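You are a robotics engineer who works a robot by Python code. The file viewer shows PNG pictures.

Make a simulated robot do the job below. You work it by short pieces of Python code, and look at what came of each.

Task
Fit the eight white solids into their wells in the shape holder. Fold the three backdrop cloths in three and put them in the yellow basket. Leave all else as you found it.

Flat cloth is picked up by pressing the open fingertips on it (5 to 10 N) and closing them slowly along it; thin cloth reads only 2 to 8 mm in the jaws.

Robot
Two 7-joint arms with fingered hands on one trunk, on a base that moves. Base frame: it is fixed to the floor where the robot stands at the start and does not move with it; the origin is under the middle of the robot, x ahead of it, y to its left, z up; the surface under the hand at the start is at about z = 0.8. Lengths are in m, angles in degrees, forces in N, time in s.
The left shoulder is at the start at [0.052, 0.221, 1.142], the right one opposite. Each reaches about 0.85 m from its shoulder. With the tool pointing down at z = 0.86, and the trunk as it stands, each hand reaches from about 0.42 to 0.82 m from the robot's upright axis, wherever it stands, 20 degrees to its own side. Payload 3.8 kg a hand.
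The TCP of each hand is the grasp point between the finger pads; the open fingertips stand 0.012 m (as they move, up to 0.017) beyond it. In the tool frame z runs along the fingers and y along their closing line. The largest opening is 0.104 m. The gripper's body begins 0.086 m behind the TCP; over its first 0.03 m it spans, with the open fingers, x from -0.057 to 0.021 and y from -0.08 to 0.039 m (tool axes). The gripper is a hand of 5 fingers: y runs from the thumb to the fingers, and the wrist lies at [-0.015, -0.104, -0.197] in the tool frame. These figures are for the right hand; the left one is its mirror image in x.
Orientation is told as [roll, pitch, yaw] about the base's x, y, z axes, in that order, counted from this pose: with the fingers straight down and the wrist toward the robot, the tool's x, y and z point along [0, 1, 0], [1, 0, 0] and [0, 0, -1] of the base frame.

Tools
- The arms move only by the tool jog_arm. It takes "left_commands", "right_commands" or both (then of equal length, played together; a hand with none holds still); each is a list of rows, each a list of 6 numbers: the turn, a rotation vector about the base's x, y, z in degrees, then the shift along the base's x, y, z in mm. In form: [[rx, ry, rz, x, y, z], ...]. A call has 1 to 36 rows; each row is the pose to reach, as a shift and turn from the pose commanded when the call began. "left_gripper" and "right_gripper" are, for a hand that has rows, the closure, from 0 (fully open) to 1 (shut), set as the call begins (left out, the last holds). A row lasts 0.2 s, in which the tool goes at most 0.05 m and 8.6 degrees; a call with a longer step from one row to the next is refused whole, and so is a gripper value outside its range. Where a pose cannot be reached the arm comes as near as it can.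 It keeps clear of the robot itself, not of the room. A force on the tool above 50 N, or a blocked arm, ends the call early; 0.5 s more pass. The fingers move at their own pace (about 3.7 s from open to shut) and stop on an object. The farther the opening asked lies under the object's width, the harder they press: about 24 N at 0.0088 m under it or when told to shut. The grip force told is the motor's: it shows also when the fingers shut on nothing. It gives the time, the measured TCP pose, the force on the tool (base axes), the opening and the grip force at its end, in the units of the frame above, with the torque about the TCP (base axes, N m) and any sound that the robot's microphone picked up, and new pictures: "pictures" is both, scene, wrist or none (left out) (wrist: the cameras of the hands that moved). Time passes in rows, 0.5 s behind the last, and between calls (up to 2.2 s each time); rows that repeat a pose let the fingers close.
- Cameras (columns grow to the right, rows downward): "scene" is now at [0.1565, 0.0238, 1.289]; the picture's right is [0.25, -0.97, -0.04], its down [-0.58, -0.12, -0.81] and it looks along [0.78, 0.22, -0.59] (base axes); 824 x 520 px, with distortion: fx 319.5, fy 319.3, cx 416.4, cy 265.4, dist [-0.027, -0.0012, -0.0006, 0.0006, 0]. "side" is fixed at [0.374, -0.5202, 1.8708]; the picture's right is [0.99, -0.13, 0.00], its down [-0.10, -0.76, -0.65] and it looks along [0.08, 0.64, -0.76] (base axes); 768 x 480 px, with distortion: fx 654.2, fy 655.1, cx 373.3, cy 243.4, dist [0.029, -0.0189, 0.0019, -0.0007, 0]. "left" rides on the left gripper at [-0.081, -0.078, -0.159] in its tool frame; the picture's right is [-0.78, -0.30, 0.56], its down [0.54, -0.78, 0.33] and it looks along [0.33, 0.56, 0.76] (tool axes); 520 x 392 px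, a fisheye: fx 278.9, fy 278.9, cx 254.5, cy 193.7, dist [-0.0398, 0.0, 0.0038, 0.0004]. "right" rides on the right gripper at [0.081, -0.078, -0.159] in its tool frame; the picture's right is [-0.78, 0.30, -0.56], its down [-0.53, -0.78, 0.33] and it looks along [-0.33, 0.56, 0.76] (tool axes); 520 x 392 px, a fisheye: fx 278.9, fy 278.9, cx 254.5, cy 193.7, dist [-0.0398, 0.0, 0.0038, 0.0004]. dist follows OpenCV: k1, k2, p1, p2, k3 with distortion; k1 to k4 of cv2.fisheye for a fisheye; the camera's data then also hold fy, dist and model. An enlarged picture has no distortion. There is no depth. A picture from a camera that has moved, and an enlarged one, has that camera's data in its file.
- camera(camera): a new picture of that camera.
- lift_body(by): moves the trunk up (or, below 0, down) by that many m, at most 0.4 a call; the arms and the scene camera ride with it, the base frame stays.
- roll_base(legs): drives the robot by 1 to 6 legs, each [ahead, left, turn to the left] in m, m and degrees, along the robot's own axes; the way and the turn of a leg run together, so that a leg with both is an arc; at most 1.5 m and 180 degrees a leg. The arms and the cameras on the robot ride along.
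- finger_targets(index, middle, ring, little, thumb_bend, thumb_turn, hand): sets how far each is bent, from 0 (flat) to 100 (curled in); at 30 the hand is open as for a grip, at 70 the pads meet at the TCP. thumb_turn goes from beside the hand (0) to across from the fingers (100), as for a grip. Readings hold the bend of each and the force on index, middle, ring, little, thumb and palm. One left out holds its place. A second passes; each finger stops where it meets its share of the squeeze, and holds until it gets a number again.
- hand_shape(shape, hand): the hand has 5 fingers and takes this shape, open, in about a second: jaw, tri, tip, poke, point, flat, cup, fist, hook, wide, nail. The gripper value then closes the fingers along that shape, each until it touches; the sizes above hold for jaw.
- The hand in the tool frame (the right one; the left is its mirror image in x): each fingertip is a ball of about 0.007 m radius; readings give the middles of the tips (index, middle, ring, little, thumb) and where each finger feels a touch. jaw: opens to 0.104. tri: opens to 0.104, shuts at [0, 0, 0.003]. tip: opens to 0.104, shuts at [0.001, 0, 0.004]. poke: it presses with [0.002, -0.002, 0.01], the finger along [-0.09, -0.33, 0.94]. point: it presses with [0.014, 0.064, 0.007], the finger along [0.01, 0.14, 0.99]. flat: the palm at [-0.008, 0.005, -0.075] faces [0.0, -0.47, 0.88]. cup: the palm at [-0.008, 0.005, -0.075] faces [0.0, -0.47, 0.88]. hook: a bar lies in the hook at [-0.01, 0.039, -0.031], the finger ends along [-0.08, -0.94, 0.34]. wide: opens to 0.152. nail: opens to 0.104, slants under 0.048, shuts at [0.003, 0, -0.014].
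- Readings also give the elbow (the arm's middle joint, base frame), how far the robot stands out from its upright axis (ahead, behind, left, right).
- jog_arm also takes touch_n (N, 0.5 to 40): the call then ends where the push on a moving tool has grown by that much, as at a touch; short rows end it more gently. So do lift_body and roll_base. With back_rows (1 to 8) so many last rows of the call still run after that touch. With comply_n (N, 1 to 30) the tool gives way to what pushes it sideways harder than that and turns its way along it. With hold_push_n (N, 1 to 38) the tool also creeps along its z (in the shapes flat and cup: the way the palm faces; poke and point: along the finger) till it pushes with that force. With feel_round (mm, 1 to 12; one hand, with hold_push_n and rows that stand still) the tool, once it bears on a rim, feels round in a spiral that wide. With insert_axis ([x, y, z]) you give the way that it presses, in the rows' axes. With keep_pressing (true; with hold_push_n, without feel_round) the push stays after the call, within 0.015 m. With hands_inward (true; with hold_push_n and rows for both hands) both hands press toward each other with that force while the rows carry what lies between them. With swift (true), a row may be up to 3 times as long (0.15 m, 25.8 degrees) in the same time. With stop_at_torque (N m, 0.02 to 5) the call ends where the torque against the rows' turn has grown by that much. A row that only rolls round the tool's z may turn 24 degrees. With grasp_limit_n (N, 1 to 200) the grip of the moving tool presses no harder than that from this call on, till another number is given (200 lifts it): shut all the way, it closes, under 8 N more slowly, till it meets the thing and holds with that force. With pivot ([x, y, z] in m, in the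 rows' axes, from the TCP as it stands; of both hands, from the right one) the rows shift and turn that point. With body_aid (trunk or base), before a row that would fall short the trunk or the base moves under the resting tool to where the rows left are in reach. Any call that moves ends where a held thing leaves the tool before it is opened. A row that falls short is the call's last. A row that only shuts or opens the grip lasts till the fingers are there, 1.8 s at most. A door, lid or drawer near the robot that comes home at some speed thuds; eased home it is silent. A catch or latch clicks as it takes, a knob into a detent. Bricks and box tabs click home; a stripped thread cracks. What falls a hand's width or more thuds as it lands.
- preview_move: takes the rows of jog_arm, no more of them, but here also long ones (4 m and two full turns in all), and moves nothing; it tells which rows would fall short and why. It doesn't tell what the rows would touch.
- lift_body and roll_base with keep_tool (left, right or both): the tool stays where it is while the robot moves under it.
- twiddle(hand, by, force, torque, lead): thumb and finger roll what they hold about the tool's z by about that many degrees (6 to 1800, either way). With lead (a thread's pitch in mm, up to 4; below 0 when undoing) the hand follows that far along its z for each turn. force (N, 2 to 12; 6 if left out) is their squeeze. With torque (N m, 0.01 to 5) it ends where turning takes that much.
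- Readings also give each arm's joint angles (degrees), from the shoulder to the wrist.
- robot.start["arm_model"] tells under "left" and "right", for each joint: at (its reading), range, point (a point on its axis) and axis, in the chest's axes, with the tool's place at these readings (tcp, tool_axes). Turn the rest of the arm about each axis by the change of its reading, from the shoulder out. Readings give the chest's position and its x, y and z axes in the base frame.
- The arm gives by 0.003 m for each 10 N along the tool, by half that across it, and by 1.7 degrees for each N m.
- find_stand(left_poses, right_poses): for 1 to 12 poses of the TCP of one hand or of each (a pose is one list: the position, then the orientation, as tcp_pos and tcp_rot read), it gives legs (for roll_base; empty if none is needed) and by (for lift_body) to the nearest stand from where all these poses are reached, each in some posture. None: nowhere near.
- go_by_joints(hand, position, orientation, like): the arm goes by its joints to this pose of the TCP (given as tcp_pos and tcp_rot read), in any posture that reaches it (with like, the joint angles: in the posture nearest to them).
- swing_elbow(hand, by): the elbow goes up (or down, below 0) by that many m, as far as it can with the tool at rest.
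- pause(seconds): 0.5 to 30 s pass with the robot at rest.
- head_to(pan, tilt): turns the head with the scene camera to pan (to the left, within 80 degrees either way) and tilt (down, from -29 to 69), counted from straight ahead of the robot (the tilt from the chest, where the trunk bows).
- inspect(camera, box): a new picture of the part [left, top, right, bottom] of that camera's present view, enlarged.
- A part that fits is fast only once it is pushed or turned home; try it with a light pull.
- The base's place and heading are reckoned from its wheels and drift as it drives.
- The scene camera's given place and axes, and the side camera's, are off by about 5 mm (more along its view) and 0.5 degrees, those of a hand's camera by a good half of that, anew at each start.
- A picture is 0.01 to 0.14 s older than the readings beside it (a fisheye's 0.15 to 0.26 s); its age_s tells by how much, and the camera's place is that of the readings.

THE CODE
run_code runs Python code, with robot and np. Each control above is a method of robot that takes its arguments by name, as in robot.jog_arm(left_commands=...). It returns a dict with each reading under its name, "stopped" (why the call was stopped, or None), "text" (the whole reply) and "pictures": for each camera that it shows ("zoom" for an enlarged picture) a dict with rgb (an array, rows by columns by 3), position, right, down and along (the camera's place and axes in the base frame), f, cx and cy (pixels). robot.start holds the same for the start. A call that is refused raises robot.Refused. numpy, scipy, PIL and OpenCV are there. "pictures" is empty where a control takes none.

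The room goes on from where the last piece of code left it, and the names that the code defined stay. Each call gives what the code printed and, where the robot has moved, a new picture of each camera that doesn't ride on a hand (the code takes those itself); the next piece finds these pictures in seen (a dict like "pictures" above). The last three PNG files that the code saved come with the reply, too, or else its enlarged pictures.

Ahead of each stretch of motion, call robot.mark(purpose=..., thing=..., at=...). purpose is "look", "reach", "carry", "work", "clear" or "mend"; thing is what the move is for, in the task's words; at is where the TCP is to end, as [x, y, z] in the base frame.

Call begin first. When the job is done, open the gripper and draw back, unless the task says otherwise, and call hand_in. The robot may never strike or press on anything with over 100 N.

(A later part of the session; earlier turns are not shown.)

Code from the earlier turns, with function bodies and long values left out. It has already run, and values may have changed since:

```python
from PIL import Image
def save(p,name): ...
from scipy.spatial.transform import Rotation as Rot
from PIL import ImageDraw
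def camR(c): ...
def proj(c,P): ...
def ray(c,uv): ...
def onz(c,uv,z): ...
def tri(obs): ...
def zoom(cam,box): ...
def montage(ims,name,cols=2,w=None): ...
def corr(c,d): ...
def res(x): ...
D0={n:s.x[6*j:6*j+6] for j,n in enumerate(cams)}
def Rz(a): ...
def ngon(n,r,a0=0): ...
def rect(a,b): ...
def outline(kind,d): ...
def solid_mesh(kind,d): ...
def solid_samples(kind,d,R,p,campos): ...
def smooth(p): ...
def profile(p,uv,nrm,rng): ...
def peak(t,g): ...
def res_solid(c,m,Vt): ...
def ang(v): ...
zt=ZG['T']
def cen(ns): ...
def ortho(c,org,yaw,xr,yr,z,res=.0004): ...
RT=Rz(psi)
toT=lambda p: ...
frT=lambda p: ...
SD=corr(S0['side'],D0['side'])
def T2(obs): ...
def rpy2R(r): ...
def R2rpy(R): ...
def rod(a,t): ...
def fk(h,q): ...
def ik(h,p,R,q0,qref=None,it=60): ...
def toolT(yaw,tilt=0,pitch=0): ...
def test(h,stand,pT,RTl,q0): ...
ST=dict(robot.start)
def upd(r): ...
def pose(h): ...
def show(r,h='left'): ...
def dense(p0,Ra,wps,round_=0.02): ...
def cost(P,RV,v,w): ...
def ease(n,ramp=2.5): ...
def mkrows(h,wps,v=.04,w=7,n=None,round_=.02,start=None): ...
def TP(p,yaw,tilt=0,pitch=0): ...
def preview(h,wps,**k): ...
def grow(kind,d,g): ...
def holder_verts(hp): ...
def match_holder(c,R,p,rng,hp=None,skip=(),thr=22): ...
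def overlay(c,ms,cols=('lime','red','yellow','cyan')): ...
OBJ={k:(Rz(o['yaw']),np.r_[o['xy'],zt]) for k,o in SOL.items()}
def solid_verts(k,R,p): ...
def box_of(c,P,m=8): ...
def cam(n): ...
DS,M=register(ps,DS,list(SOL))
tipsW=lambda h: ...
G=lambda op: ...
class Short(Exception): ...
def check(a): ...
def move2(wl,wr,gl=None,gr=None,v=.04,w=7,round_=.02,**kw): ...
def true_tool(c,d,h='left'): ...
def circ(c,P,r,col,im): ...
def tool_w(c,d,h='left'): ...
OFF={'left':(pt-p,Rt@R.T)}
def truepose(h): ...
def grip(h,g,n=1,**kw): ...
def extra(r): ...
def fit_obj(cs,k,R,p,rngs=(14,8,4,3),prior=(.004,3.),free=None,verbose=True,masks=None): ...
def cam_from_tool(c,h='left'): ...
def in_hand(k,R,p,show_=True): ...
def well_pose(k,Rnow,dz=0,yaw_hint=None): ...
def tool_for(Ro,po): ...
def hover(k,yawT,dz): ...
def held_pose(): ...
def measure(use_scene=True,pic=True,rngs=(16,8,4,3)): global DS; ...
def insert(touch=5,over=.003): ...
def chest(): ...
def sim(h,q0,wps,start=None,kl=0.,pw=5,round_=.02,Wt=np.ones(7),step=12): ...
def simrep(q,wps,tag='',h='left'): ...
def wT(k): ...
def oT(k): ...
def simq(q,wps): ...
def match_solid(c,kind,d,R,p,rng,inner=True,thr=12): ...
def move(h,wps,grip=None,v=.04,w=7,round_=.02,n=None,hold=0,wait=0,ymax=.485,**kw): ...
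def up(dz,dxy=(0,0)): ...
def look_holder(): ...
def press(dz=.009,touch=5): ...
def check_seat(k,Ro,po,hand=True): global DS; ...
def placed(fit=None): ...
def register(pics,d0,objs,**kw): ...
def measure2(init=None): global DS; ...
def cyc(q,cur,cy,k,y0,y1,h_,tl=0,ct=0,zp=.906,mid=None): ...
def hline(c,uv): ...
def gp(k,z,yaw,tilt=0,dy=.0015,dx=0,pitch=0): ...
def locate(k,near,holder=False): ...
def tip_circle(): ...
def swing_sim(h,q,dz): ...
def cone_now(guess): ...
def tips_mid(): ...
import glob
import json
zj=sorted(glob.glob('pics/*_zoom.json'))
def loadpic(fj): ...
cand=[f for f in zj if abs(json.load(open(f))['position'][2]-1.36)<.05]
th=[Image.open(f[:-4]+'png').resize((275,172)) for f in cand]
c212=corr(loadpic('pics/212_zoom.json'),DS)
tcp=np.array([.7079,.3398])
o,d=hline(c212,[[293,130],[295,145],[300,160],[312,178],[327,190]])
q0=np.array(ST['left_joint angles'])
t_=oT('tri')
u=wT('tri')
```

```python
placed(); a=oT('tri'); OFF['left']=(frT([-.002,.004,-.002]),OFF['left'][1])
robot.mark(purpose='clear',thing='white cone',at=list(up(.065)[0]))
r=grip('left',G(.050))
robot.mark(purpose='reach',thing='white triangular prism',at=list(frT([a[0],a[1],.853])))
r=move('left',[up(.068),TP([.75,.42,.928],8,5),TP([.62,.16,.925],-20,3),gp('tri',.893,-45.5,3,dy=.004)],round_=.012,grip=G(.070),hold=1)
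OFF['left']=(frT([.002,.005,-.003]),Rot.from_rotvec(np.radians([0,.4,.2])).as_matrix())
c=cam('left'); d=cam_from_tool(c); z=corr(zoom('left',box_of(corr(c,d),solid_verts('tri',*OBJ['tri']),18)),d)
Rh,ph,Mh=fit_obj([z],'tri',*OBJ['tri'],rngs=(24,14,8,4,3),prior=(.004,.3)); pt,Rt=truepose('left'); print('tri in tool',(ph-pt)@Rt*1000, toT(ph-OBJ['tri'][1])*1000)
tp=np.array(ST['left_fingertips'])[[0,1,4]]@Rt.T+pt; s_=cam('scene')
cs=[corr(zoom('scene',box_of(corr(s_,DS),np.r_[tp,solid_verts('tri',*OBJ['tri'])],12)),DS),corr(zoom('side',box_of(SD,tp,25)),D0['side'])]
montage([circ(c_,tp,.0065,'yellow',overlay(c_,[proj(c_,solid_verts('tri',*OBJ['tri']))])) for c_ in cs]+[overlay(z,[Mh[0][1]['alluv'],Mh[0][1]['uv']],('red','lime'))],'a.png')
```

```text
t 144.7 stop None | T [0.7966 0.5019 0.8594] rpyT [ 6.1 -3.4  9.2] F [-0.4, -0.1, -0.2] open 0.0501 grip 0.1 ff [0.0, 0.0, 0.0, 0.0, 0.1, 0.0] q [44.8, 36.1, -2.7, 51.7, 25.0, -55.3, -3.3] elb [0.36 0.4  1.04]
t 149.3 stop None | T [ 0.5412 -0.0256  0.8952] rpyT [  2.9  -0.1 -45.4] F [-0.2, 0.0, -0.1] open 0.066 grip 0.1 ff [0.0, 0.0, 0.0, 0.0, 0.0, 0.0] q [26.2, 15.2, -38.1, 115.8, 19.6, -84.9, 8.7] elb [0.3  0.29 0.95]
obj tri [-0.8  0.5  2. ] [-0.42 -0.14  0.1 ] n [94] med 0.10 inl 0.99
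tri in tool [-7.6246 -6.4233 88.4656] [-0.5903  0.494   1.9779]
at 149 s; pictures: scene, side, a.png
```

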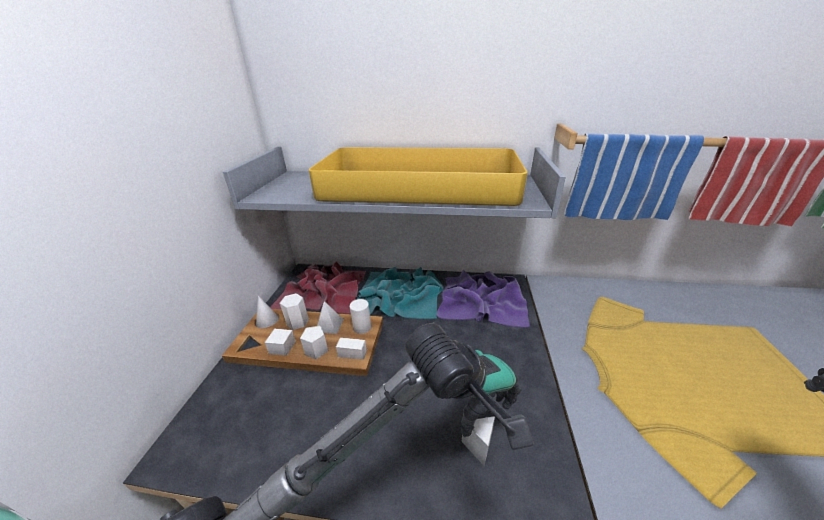

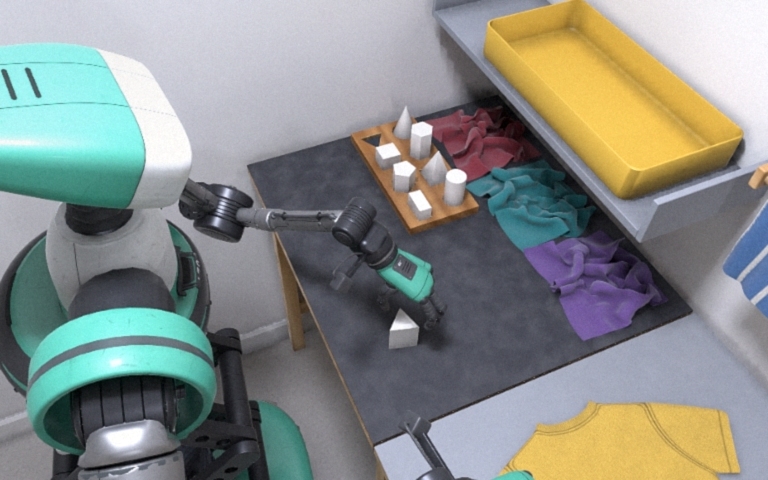

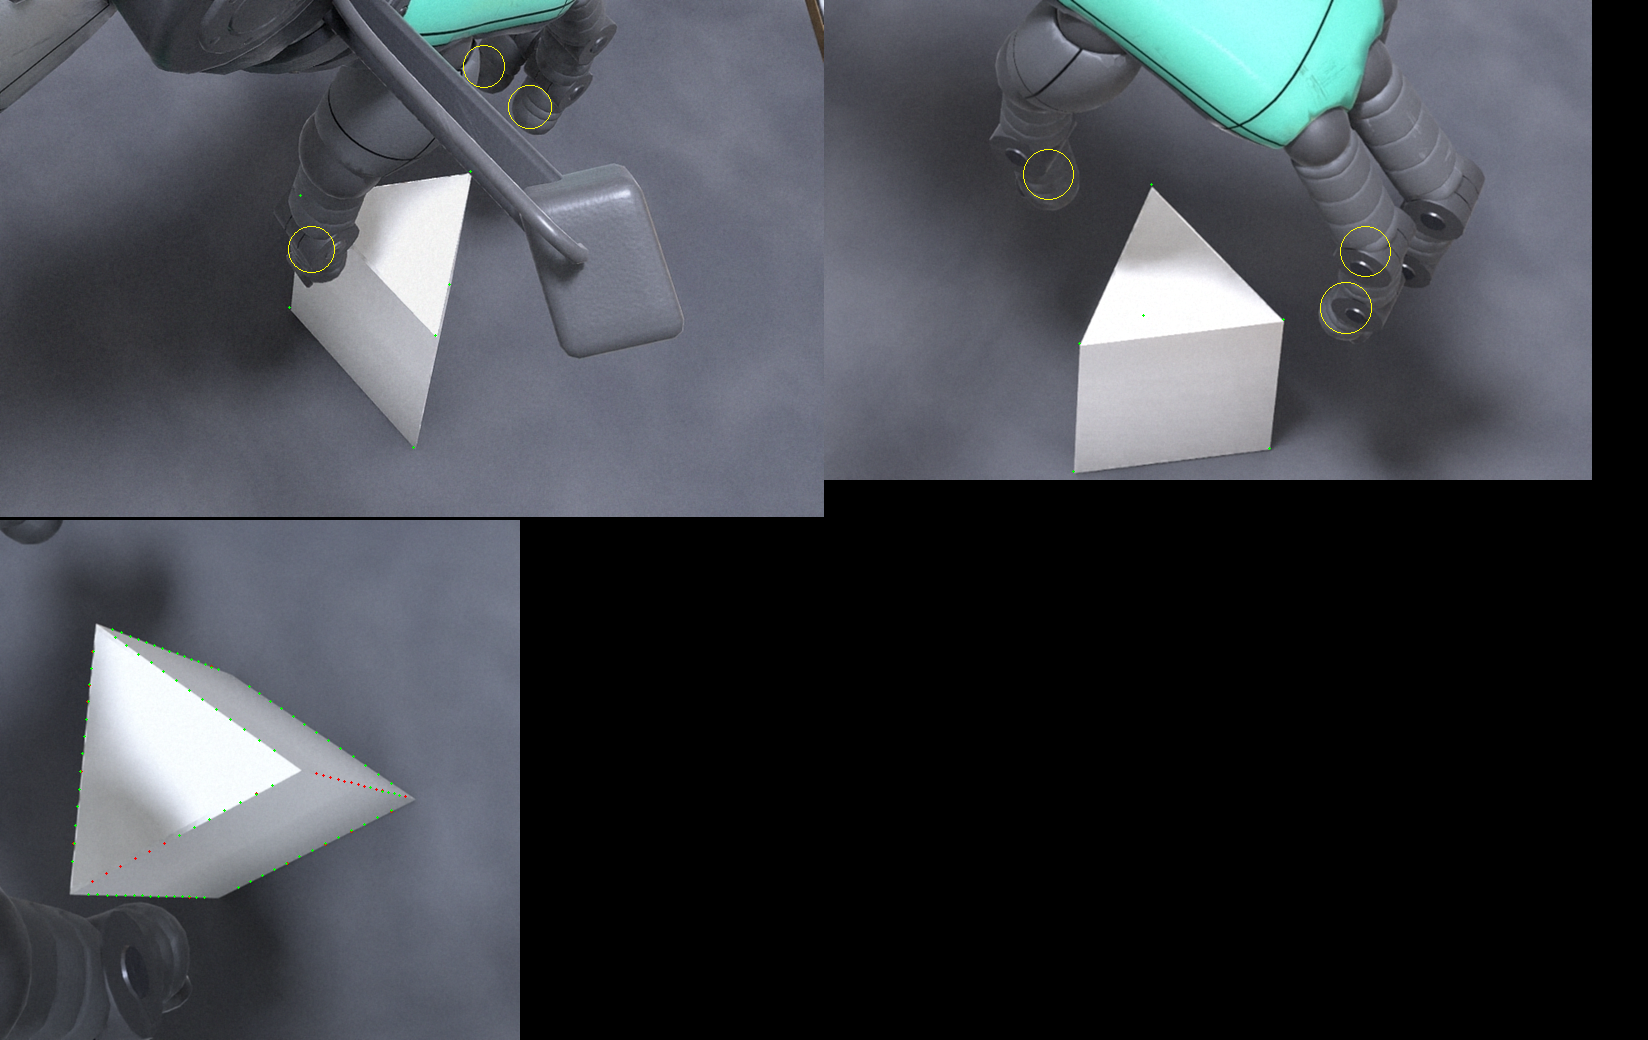

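```python
OFF['left']=(OFF['left'][0]+OBJ['tri'][1]-ph,OFF['left'][1])
r=move('left',[gp('tri',.878,-45.5,2.5,dy=.004),gp('tri',.852,-45.5,2.5,dy=.004)],v=.018,round_=.005)
r=grip('left',1,grasp_limit_n=10); extra(r); print(ST['left_fingertips'],ST.get('left_touch'))
in_hand('tri',*OBJ['tri'])
```

```text
t 150.5 stop None | T [ 0.5367 -0.0258  0.8572] rpyT [  2.5  -0.5 -45.8] F [-0.5, 0.2, 0.0] open 0.066 grip 0.1 ff [0.0, 0.0, 0.0, 0.1, 0.0, 0.1] q [22.3, 16.7, -39.2, 113.7, 18.2, -78.3, 8.0] elb [0.28 0.3  0.94]
t 153.2 stop None | T [ 0.5367 -0.0256  0.8574] rpyT [  2.5  -0.4 -45.8] F [-0.7, 0.2, 0.1] open 0.0322 grip 7.1 ff [4.0, 3.5, 0.0, 0.0, 6.2, 0.0] q [22.3, 16.7, -39.2, 113.7, 18.2, -78.3, 8.0] elb [0.28 0.3  0.94]
[[-0.0083, 0.0181, 0.004], [0.0091, 0.0218, 0.0029], [0.025, -0.0072, -0.0604], [0.0363, -0.0077, -0.0671], [-0.0002, -0.0268, 0.0028]] [[-0.0049, 0.015, 0.0042], [0.0041, 0.0199, 0.003], None, None, [-0.0001, -0.0209, 0.0032]]
obj tri [-1.7  1.3  0.2] [-0.38 -0.15  0.53] n [71] med 0.10 inl 0.99
in tool [-2.1338 -5.6973 50.6049] obj rpy [-0.1  0.4 75.1]
at 153 s; pictures: scene, side, a.png
```

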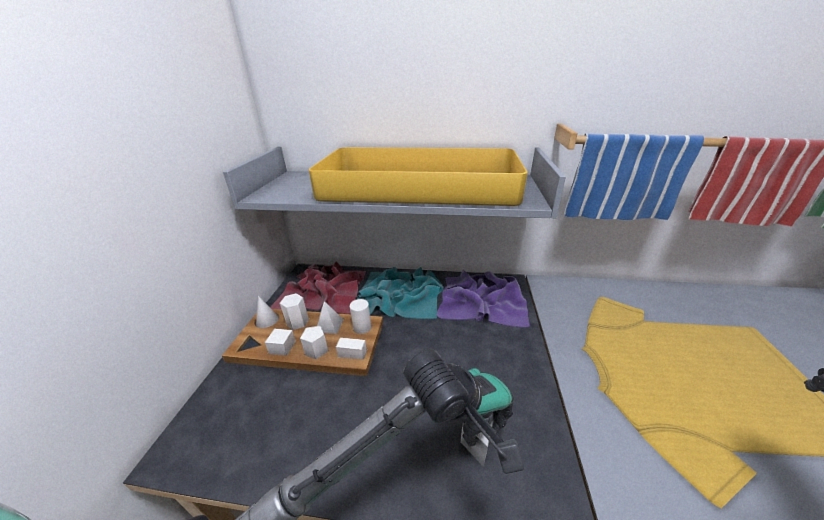

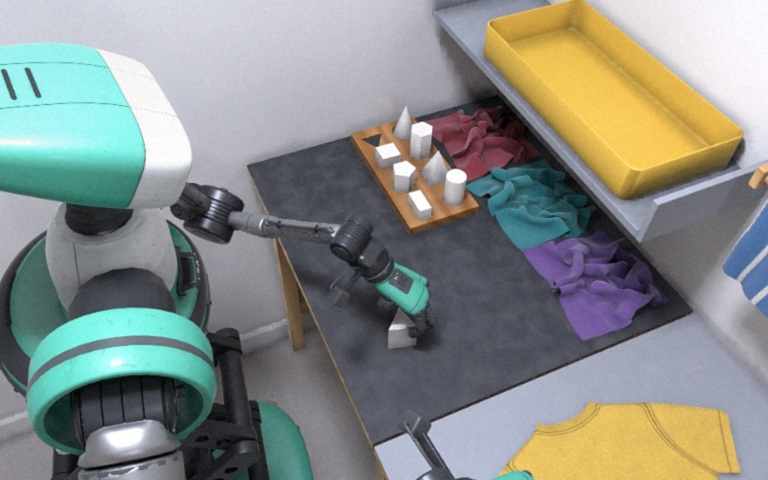

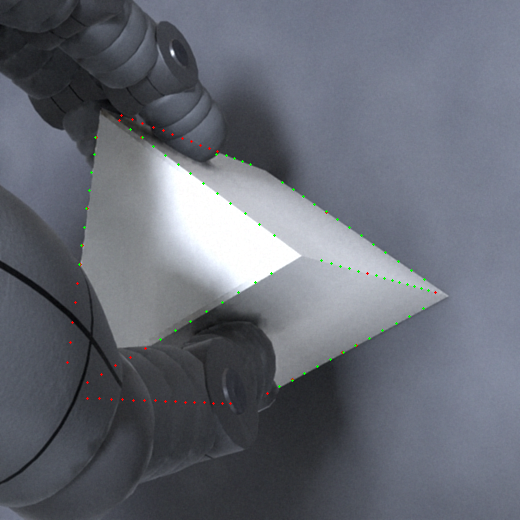

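```python
g=hover('tri',RT@toolT(30,2.5),.018); g=(g[0]+frT([.004,.001,-.003]),g[1]); print(toT(g[0]),R2rpy(RT.T@g[1]))
robot.mark(purpose='carry',thing='white triangular prism',at=list(g[0]-[0,0,.028]))
wps=[up(.025),TP([.595,.13,.88],5,2.5),TP([.605,.42,.89],30,2.5),(g[0]+frT([-.075,-.008,.004]),g[1]),g]
simrep(ST['left_joint angles'],wps)
r=move('left',wps,round_=.016,v=.035,hold=1); extra(r); print(ST['left_fingertips'])
OFF['left']=(frT([-.002,.004,-.002]),OFF['left'][1])
if ST['left_opening']>.02: Ro,po=measure2()
```

```text
[0.7158 0.5111 0.8889] [ 2.5537  0.2624 29.4275]
           q [ 28.  53.  -8.  79.  30. -70.  35.] elbow end [0.3  0.47 1.05] max y 0.49 min z 0.94 q4 79..122 q6 min -94 q2 min 17
Traceback (most recent call last):
  File "code91", line 6, in <module>
    r=move('left',wps,round_=.016,v=.035,hold=1); extra(r); print(ST['left_fingertips'])
  File "code31", line 14, in move
    if ey>ymax: raise Short('elbow y %.3f'%ey)
                ^^^^^^^^^^^^^^^^^^^^^^^^^^^^^^
Short: elbow y 0.492
at 153 s; pictures: scene, side
```

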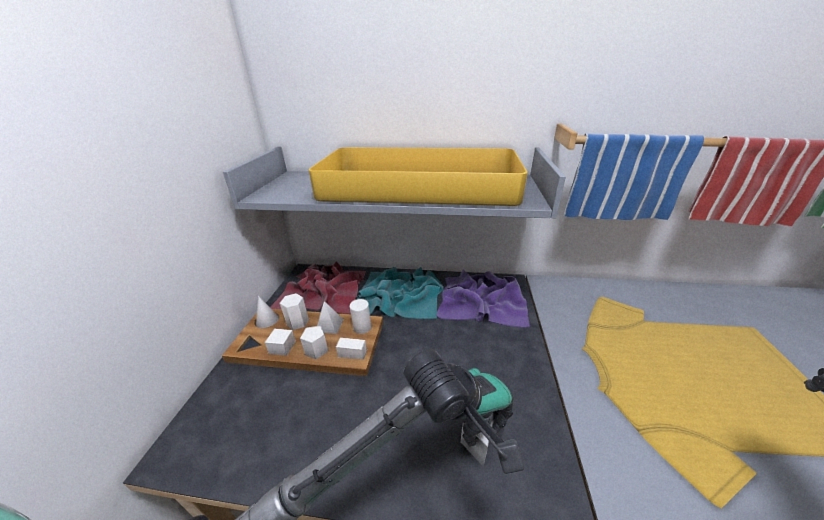

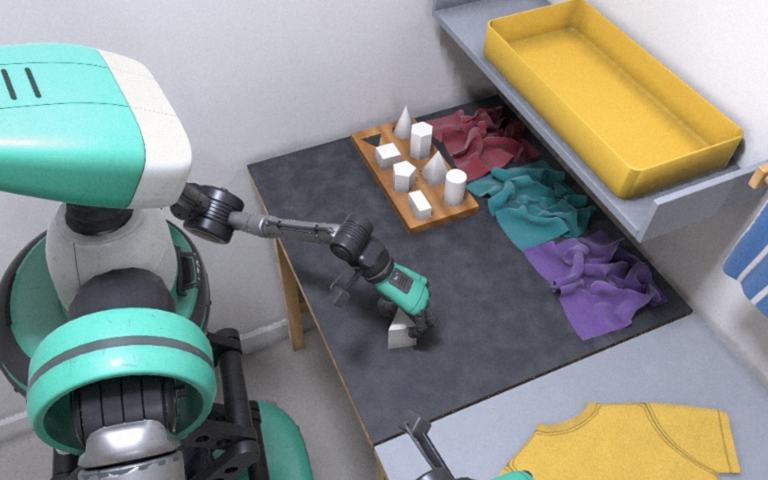

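```python
wps=[up(.03),TP([.60,.13,.895],12,2.5),TP([.635,.38,.925],31,2.5),(g[0]+frT([-.012,-.006,.036]),g[1]),g]
simrep(ST['left_joint angles'],wps)
r=move('left',wps,round_=.014,v=.035,hold=1); extra(r); print(ST['left_fingertips'])
OFF['left']=(frT([-.002,.004,-.002]),OFF['left'][1])
if ST['left_opening']>.02: Ro,po=measure2()
```

```text
q [ 28.  51.  -7.  79.  29. -71.  34.] elbow end [0.3  0.46 1.05] max y 0.47 min z 0.94 q4 79..120 q6 min -100 q2 min 17
t 158.7 stop None | T [0.7132 0.5075 0.8937] rpyT [ 2.7  0.  29. ] F [-0.1, 0.0, -0.4] open 0.0315 grip 6.6 ff [5.9, 5.3, 0.1, 0.1, 5.8, 0.1] q [27.4, 35.8, 10.5, 80.8, 13.9, -76.8, 20.2] elb [0.31 0.41 1.  ]
[[-0.0083, 0.0181, 0.004], [0.0087, 0.0218, 0.004], [0.0248, -0.0039, -0.0659], [0.037, -0.0053, -0.0709], [0.0003, -0.0269, 0.0026]]
obj tri [-1.9  0.3  1. ] [ 0.07  0.61 -0.49] n [62, 90] med 0.17 inl 0.95
scene+side base-well T mm [-2.96  2.65 18.79] rot T [ 0.6   0.8  -0.72]
reg [ 2.5  5.2 -0.1] [-0.07  0.47  0.25] n 109 med 0.22 inl 0.99
hand       base-well T mm [-2.56  2.29 19.63] rot T [ 1.98 -1.77 -0.73]
obj tri [ 0.1  0.2 -0.3] [0.15 0.01 0.06] n [73, 62, 89] med 0.34 inl 0.80
all        base-well T mm [-2.74  2.9  18.46] rot T [ 0.75  0.76 -0.65]
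in tool [ 0.7695 -5.7794 50.92  ] true-told T [-2.3192  2.7128 -1.1522]
at 159 s; pictures: scene, side, a.png
```

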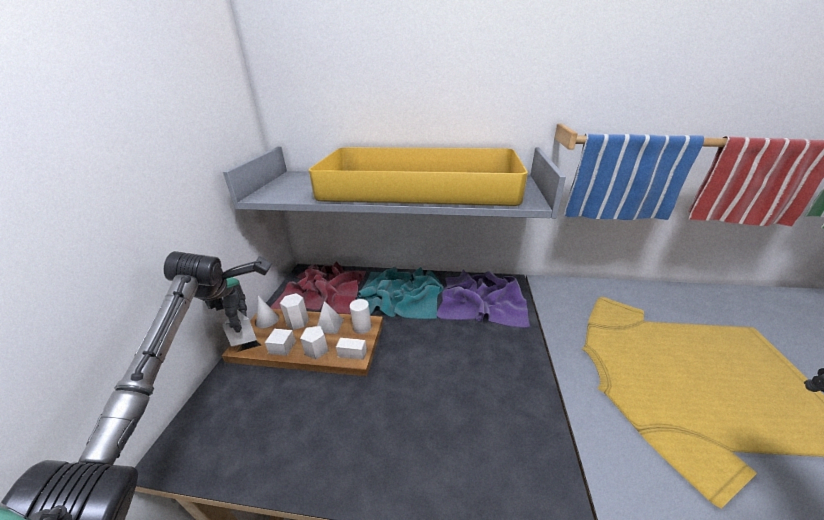

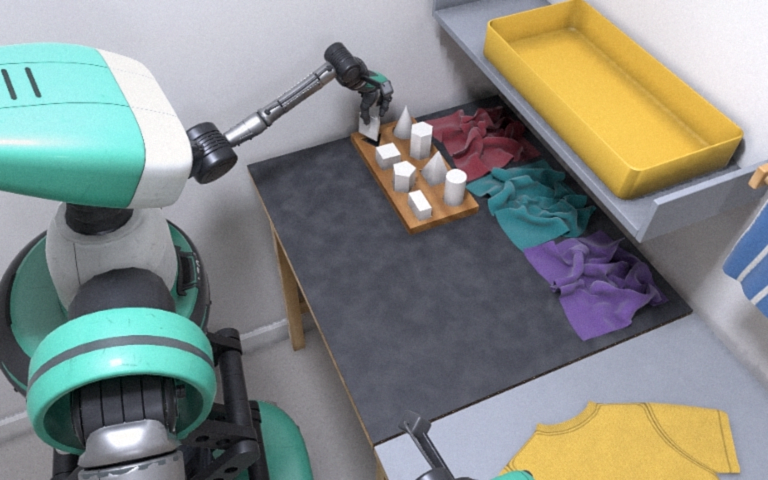

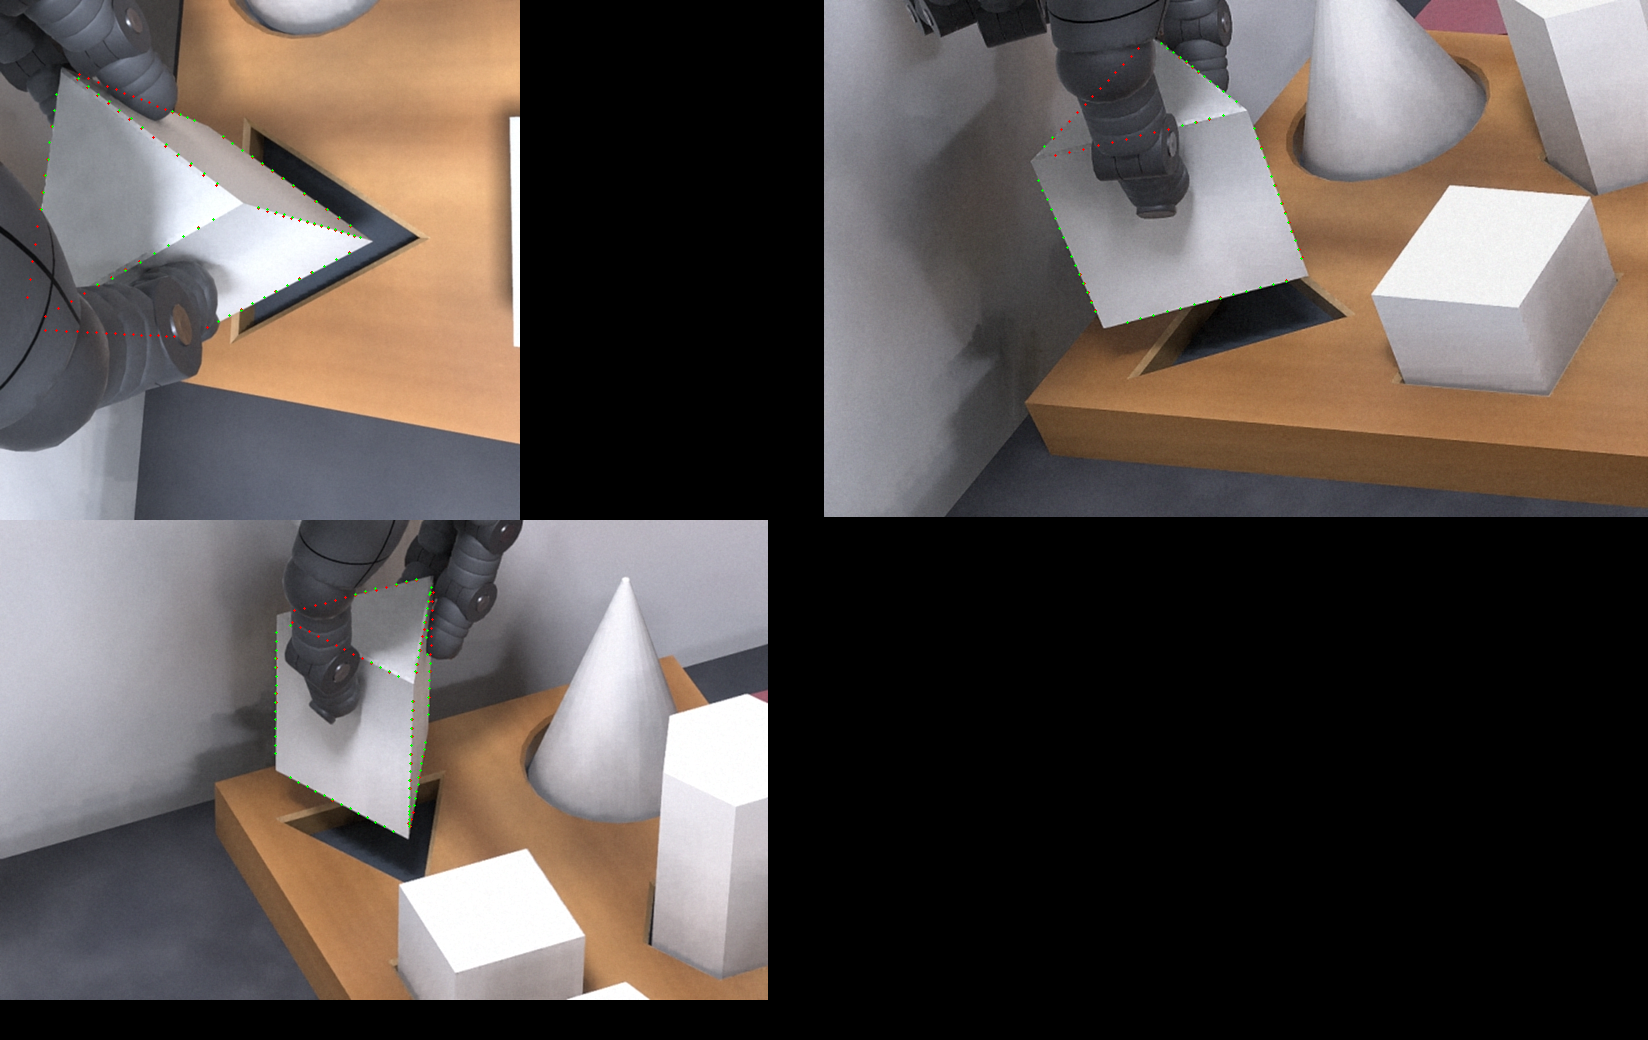

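```python
r=insert(touch=5,over=.002); Ro,po=check_seat('tri',*held_pose(),hand=False)
```

```text
t 161.0 stop None | T [0.7157 0.5049 0.8653] rpyT [ 2.  -0.4 29.6] F [-0.8, 0.6, 3.2] open 0.0311 grip 10.5 ff [6.0, 5.4, 0.0, 0.0, 6.8, 0.0] q [26.1, 34.2, 10.3, 78.3, 12.7, -72.3, 21.4] elb [0.3  0.4  0.99]
base above well top (mm) -10.022073440919765
obj tri [-0.4  0.6  1. ] [ 0.23  0.98 -0.57] n [49, 62] med 0.14 inl 0.91
tri base-well T mm [-0.31  0.85 -8.97] rot T [ 0.84  0.95 -0.62]
at 161 s; pictures: scene, side, a.png
```

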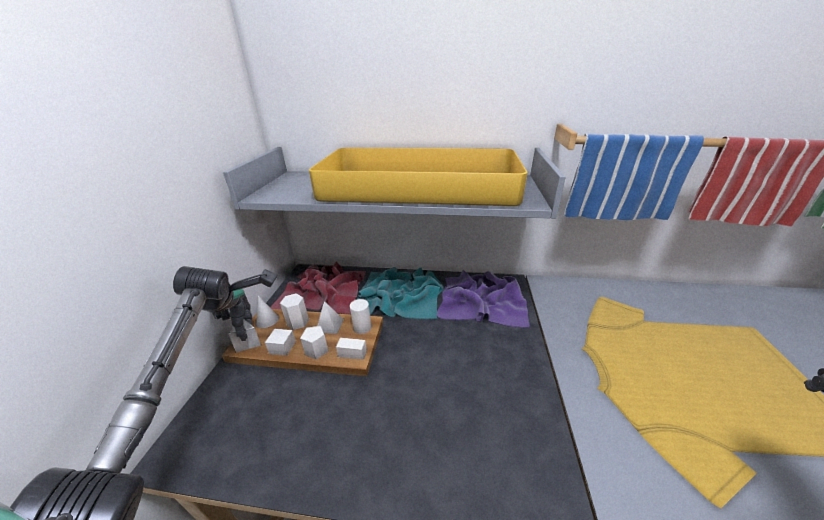

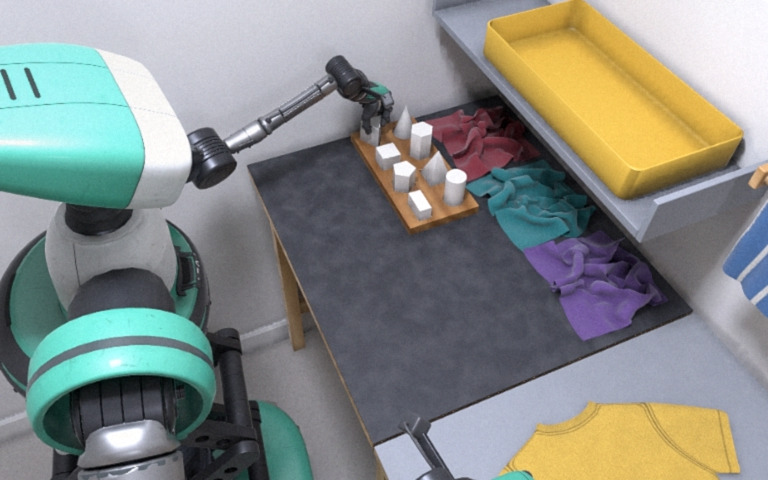

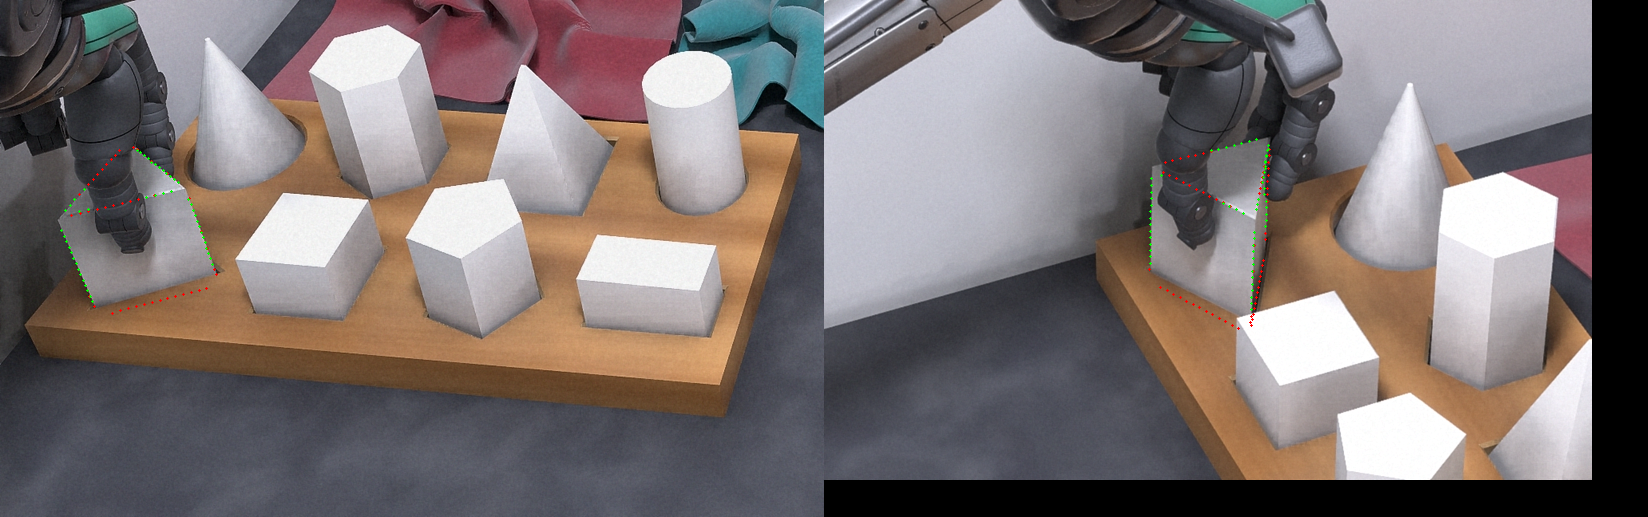

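```python
s_=cam('scene'); sw=corr(s_,DS)
def Tbox(x0,x1,y0,y1,z0=zt,z1=zt+.05): return frT([[x,y,z] for x in(x0,x1) for y in(y0,y1) for z in(z0,z1)])
CZ={}
for n,(y0,y1) in dict(purple=(-.18,.10),teal=(.05,.33),red=(.29,.57)).items():
    B=Tbox(.84,1.1,y0,y1); CZ[n]=(corr(zoom('scene',box_of(sw,B,2)),DS),corr(zoom('side',box_of(SD,B,2)),D0['side']))
    montage([c_['rgb'] for c_ in CZ[n]],n+'.png',2,w=2000)
```

```text
at 161 s; pictures: purple.png, teal.png, red.png
```

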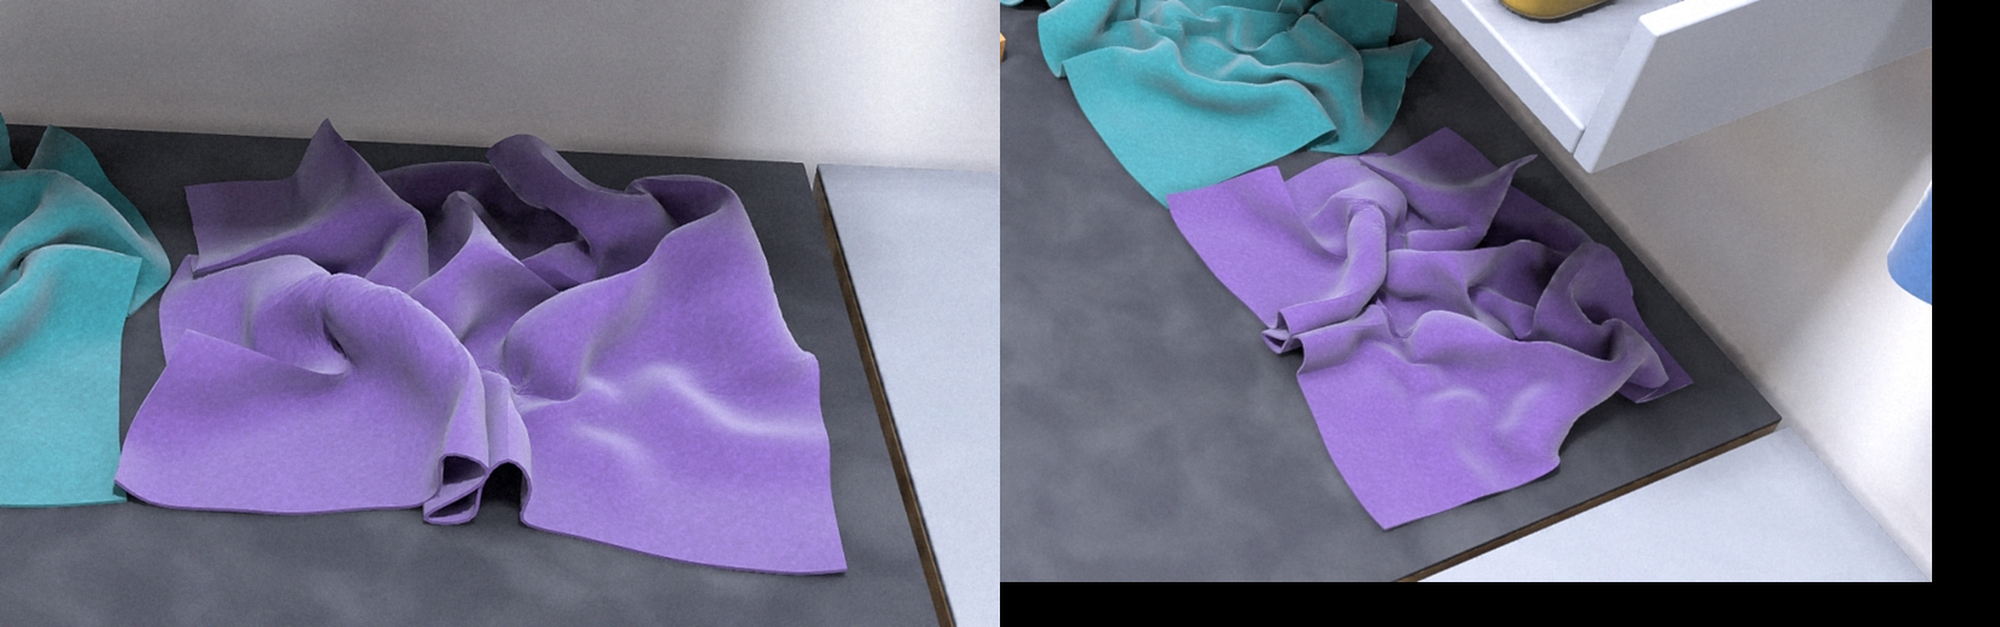

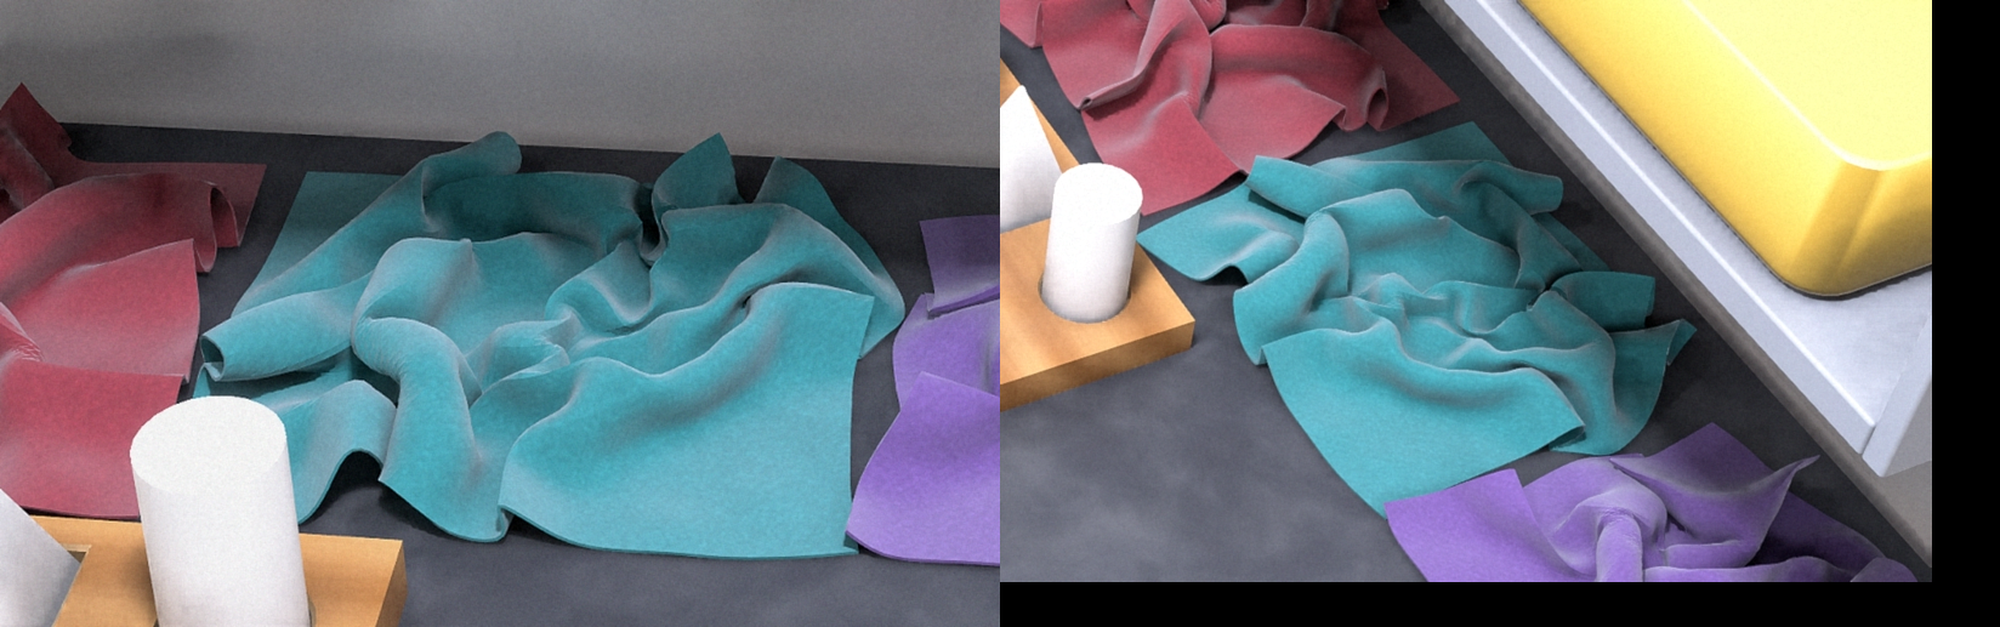

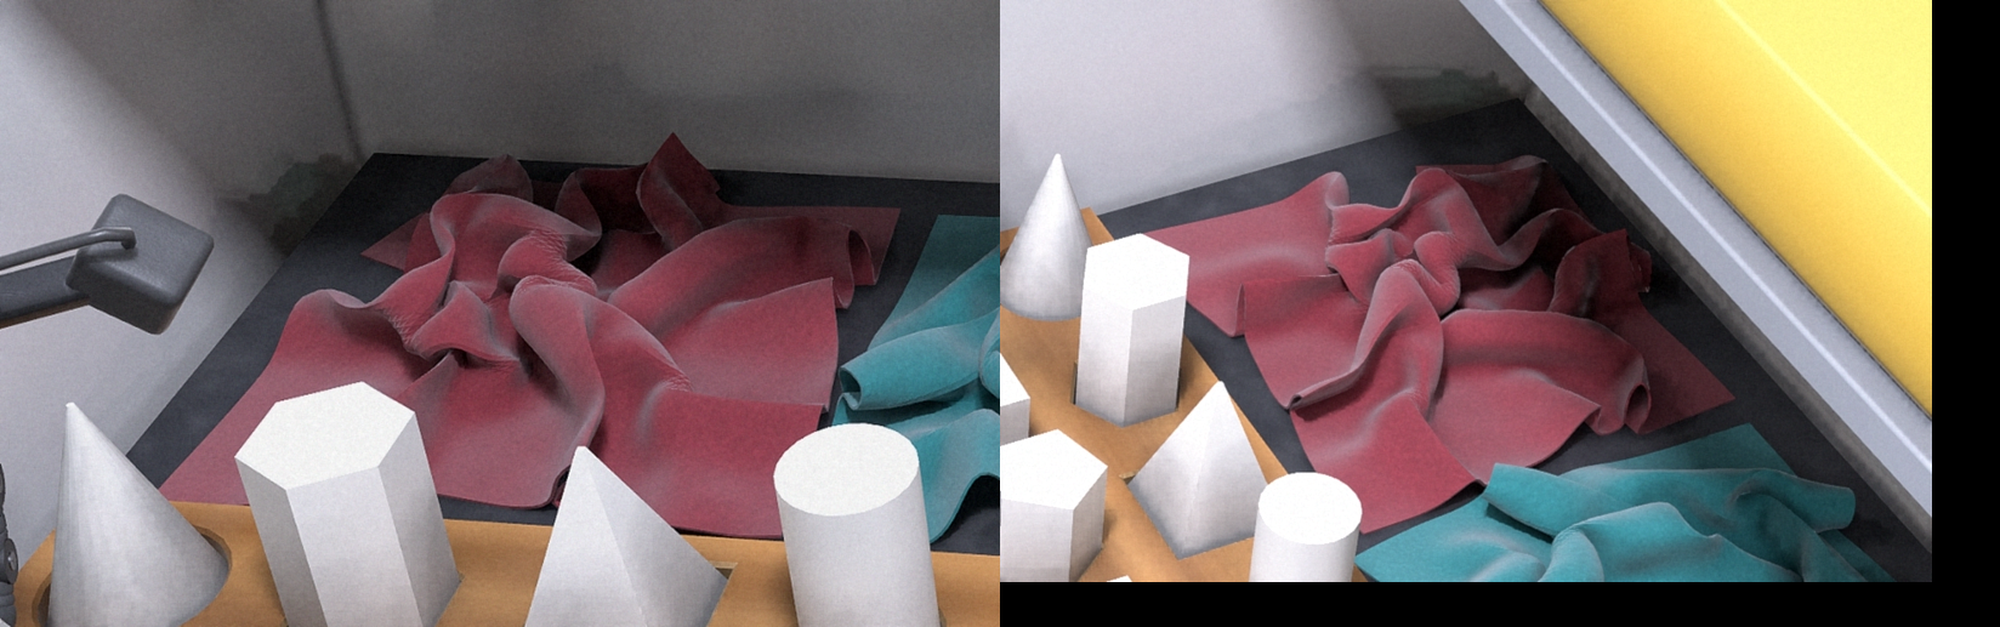

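```python
k_=2000/1648
def t2(n,a,b):
    p,e=tri([(CZ[n][0],np.array(a)/k_),(CZ[n][1],np.array(b)/k_-[824,0])]); return toT(p),float(e[0])
print('purple FL',t2('purple',(115,485),(1168,196)),'FR',t2('purple',(846,572),(1385,528)),'BL',t2('purple',(185,185),(1447,127)))
print('purple arch foot',t2('purple',(525,523),(1297,373)),'loop',t2('purple',(424,520),(1276,352)),'top',t2('purple',(443,457),(1277,312)))
print('teal FR',t2('teal',(856,552),(1386,520)),'BL',t2('teal',(308,172),(1472,122)))
print('teal FL',toT(onz(CZ['teal'][1],np.array([1138,238])/k_-[824,0],zt+.002)))
print('red FR',toT(onz(CZ['red'][1],np.array([1364,533])/k_-[824,0],zt+.002)),'BR',t2('red',(901,208),(1734,398)))
# legs
c0=corr(loadpic(sorted(glob.glob('pics/*_scene.json'))[0]),D0['scene']); print(c0['position'])
zl_=[f for f in zj if json.load(open(f))['position'][2]<1.3 and json.load(open(f))['position'][2]>1.28]; print(zl_)
```

```text
purple FL (array([0.8664, 0.0782, 0.8082]), 0.7) FR (array([ 0.8519, -0.1572,  0.8049]), 0.8) BL (array([1.0528, 0.0628, 0.8026]), 0.1)
purple arch foot (array([ 0.8646, -0.0567,  0.8059]), 1.4) loop (array([ 0.8767, -0.0276,  0.7886]), 2.8) top (array([ 0.8648, -0.0289,  0.8297]), 0.3)
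teal FR (array([0.8657, 0.0744, 0.8016]), 0.1) BL (array([1.0637, 0.3022, 0.8027]), 0.1)
teal FL [[0.8467 0.2944 0.8035]]
red FR [[0.8584 0.3087 0.8035]] BR (array([1.0664, 0.3195, 0.8038]), 0.3)
[0.1546 0.0227 1.2968]
['pics/002_zoom.json', 'pics/003_zoom.json', 'pics/004_zoom.json', 'pics/010_zoom.json', 'pics/011_zoom.json', 'pics/012_zoom.json', 'pics/013_zoom.json', 'pics/025_zoom.json', 'pics/026_zoom.json', 'pics/030_zoom.json']
at 161 s; pictures: none, as the robot has not moved
```

```python
c30=corr(loadpic('pics/030_zoom.json'),D0['scene']); print(toT(onz(c30,[[675,505],[698,505],[708,505],[728,505]],0)))
def chest_at(z):
    # from the two readings so far
    t=(z-1.1477)/(1.209-1.1477); pit=8.44+(4.73-8.44)*t; return Rot.from_euler('y',pit,degrees=True).as_matrix(),np.array([.0127+(-.006-.0127)*t,0,z])
def toolM(h,yaw,tilt=0,pitch=0): return toolT(yaw,tilt,pitch) if h=='left' else toolT(-yaw,-tilt,pitch)
def test2(h,stand,pT,Rl):
    Rc,pc_=chest_at(stand[3]); Rc=Rz(stand[2])@Rc; pc_=Rz(stand[2])@pc_+[stand[0],stand[1],0]
    q0=np.array([40,10,10,90,0,-80,0.]); best=None
    for q0 in ([40,10,10,90,0,-80,0.],[40,10,-10,90,0,-80,0.],[70,20,-40,50,30,-60,20.]):
        q,e,pts=ik(h,Rc.T@(np.array(pT)-pc_),Rc.T@Rl,q0)
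        if best is None or e<best[1]-1e-4: best=(q,e,pts@Rc.T+pc_)
    return best
def rep(stand,items):
    print(stand)
    for nm,h,p,o in items:
        q,e,pts=test2(h,stand,p,toolM(h,*o)); print('  %-10s %-5s'%(nm,h),q.round(0),'err %.4f'%e,'elbow',pts[3].round(2))
rep([.185,.06,0,1.11],[('purple','left',[.892,.055,.812],(-35,)),('purple','right',[.878,-.132,.812],(-35,)),('teal','right',[.89,.10,.812],(-35,)),('red','left',[.91,.335,.812],(0,)),('teal2','left',[.87,.14,.812],(-35,)),('up','left',[.74,.17,1.0],(-30,)),('up','right',[.74,-.17,1.0],(-30,))])
rep([.185,.06,0,1.29],[('hang','left',[.76,.17,1.22],(-30,0,15)),('hang','right',[.76,-.17,1.22],(-30,0,15)),('near','left',[.52,.17,.93],(-35,)),('near','right',[.52,-.17,.93],(-35,)),('far','left',[.78,.17,.812],(-35,)),('far','right',[.78,-.17,.812],(-35,)),('near0','left',[.45,.17,.812],(-50,)),('basket','left',[.96,.28,1.14],(-45,0,15)),('basket','right',[.96,-.03,1.14],(-45,0,15))])
```

```text
[[ 0.4407 -0.1395  0.    ]
 [ 0.4394 -0.185   0.    ]
 [ 0.4388 -0.2047  0.    ]
 [ 0.4377 -0.2442  0.    ]]
[0.185, 0.06, 0, 1.11]
  purple     left  [ 71.  -2. -35.  46.  36. -63. -10.] err 0.0000 elbow [0.51 0.26 0.98]
  purple     right [ 59.  14. -15.  62.  39. -75. -29.] err 0.0000 elbow [ 0.48 -0.23  0.94]
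  teal       right [ 74.  -5. -39.  40.  37. -60.  -7.] err 0.0000 elbow [ 0.52 -0.12  0.99]
  red        left  [ 60.  12.  -6.  59.  14. -71.  -1.] err 0.0000 elbow [0.48 0.34 0.94]
  teal2      left  [ 61.   8. -26.  64.  36. -72. -15.] err 0.0000 elbow [0.49 0.31 0.94]
  up         left  [ 72.  35. -38. 106.  58. -93.  19.] err 0.0000 elbow [0.48 0.43 1.  ]
  up         right [ 65.  50. -28. 105.  69. -90.   6.] err 0.0000 elbow [ 0.43 -0.38  1.01]
[0.185, 0.06, 0, 1.29]
  hang       left  [ 55.  23. -23.  98.  45. -85.   5.] err 0.0000 elbow [0.43 0.38 1.16]
  hang       right [ 51.  34. -12.  95.  56. -86.  -7.] err 0.0000 elbow [ 0.4  -0.32  1.16]
  near       left  [-12.  23. -16. 134.  23. -77.  -5.] err 0.0000 elbow [0.17 0.39 1.02]
  near       right [-21.  27.   8. 132.  44. -76. -22.] err 0.0000 elbow [ 0.13 -0.3   1.04]
  far        left  [ 35.   7. -21.  52.  35. -51. -29.] err 0.0000 elbow [0.39 0.3  1.07]
  far        right [ 34.  13.  -8.  50.  41. -56. -47.] err 0.0000 elbow [ 0.38 -0.22  1.07]
  near0      left  [-28.  22. -14. 124.  31. -58. -32.] err 0.0000 elbow [0.09 0.38 1.04]
  basket     left  [ 89.   9.   3.   3.  41. -62. -65.] err 0.0533 elbow [0.48 0.33 1.32]
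  basket     right [ 89.  -2.  -2.   3.  41. -55. -54.] err 0.0443 elbow [ 0.49 -0.15  1.32]
at 161 s; pictures: none, as the robot has not moved
```

```python
import subprocess,inspect as _I
print(subprocess.run(['date','-u'],capture_output=True,text=True).stdout)
print(pose('left'))
```

```text
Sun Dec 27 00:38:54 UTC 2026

(array([0.5488, 0.6826, 0.8653]), array([[-0.7142,  0.6996, -0.0201],
       [ 0.6991,  0.7145,  0.0294],
       [ 0.0349,  0.007 , -0.9994]]))
at 161 s; pictures: none, as the robot has not moved
```

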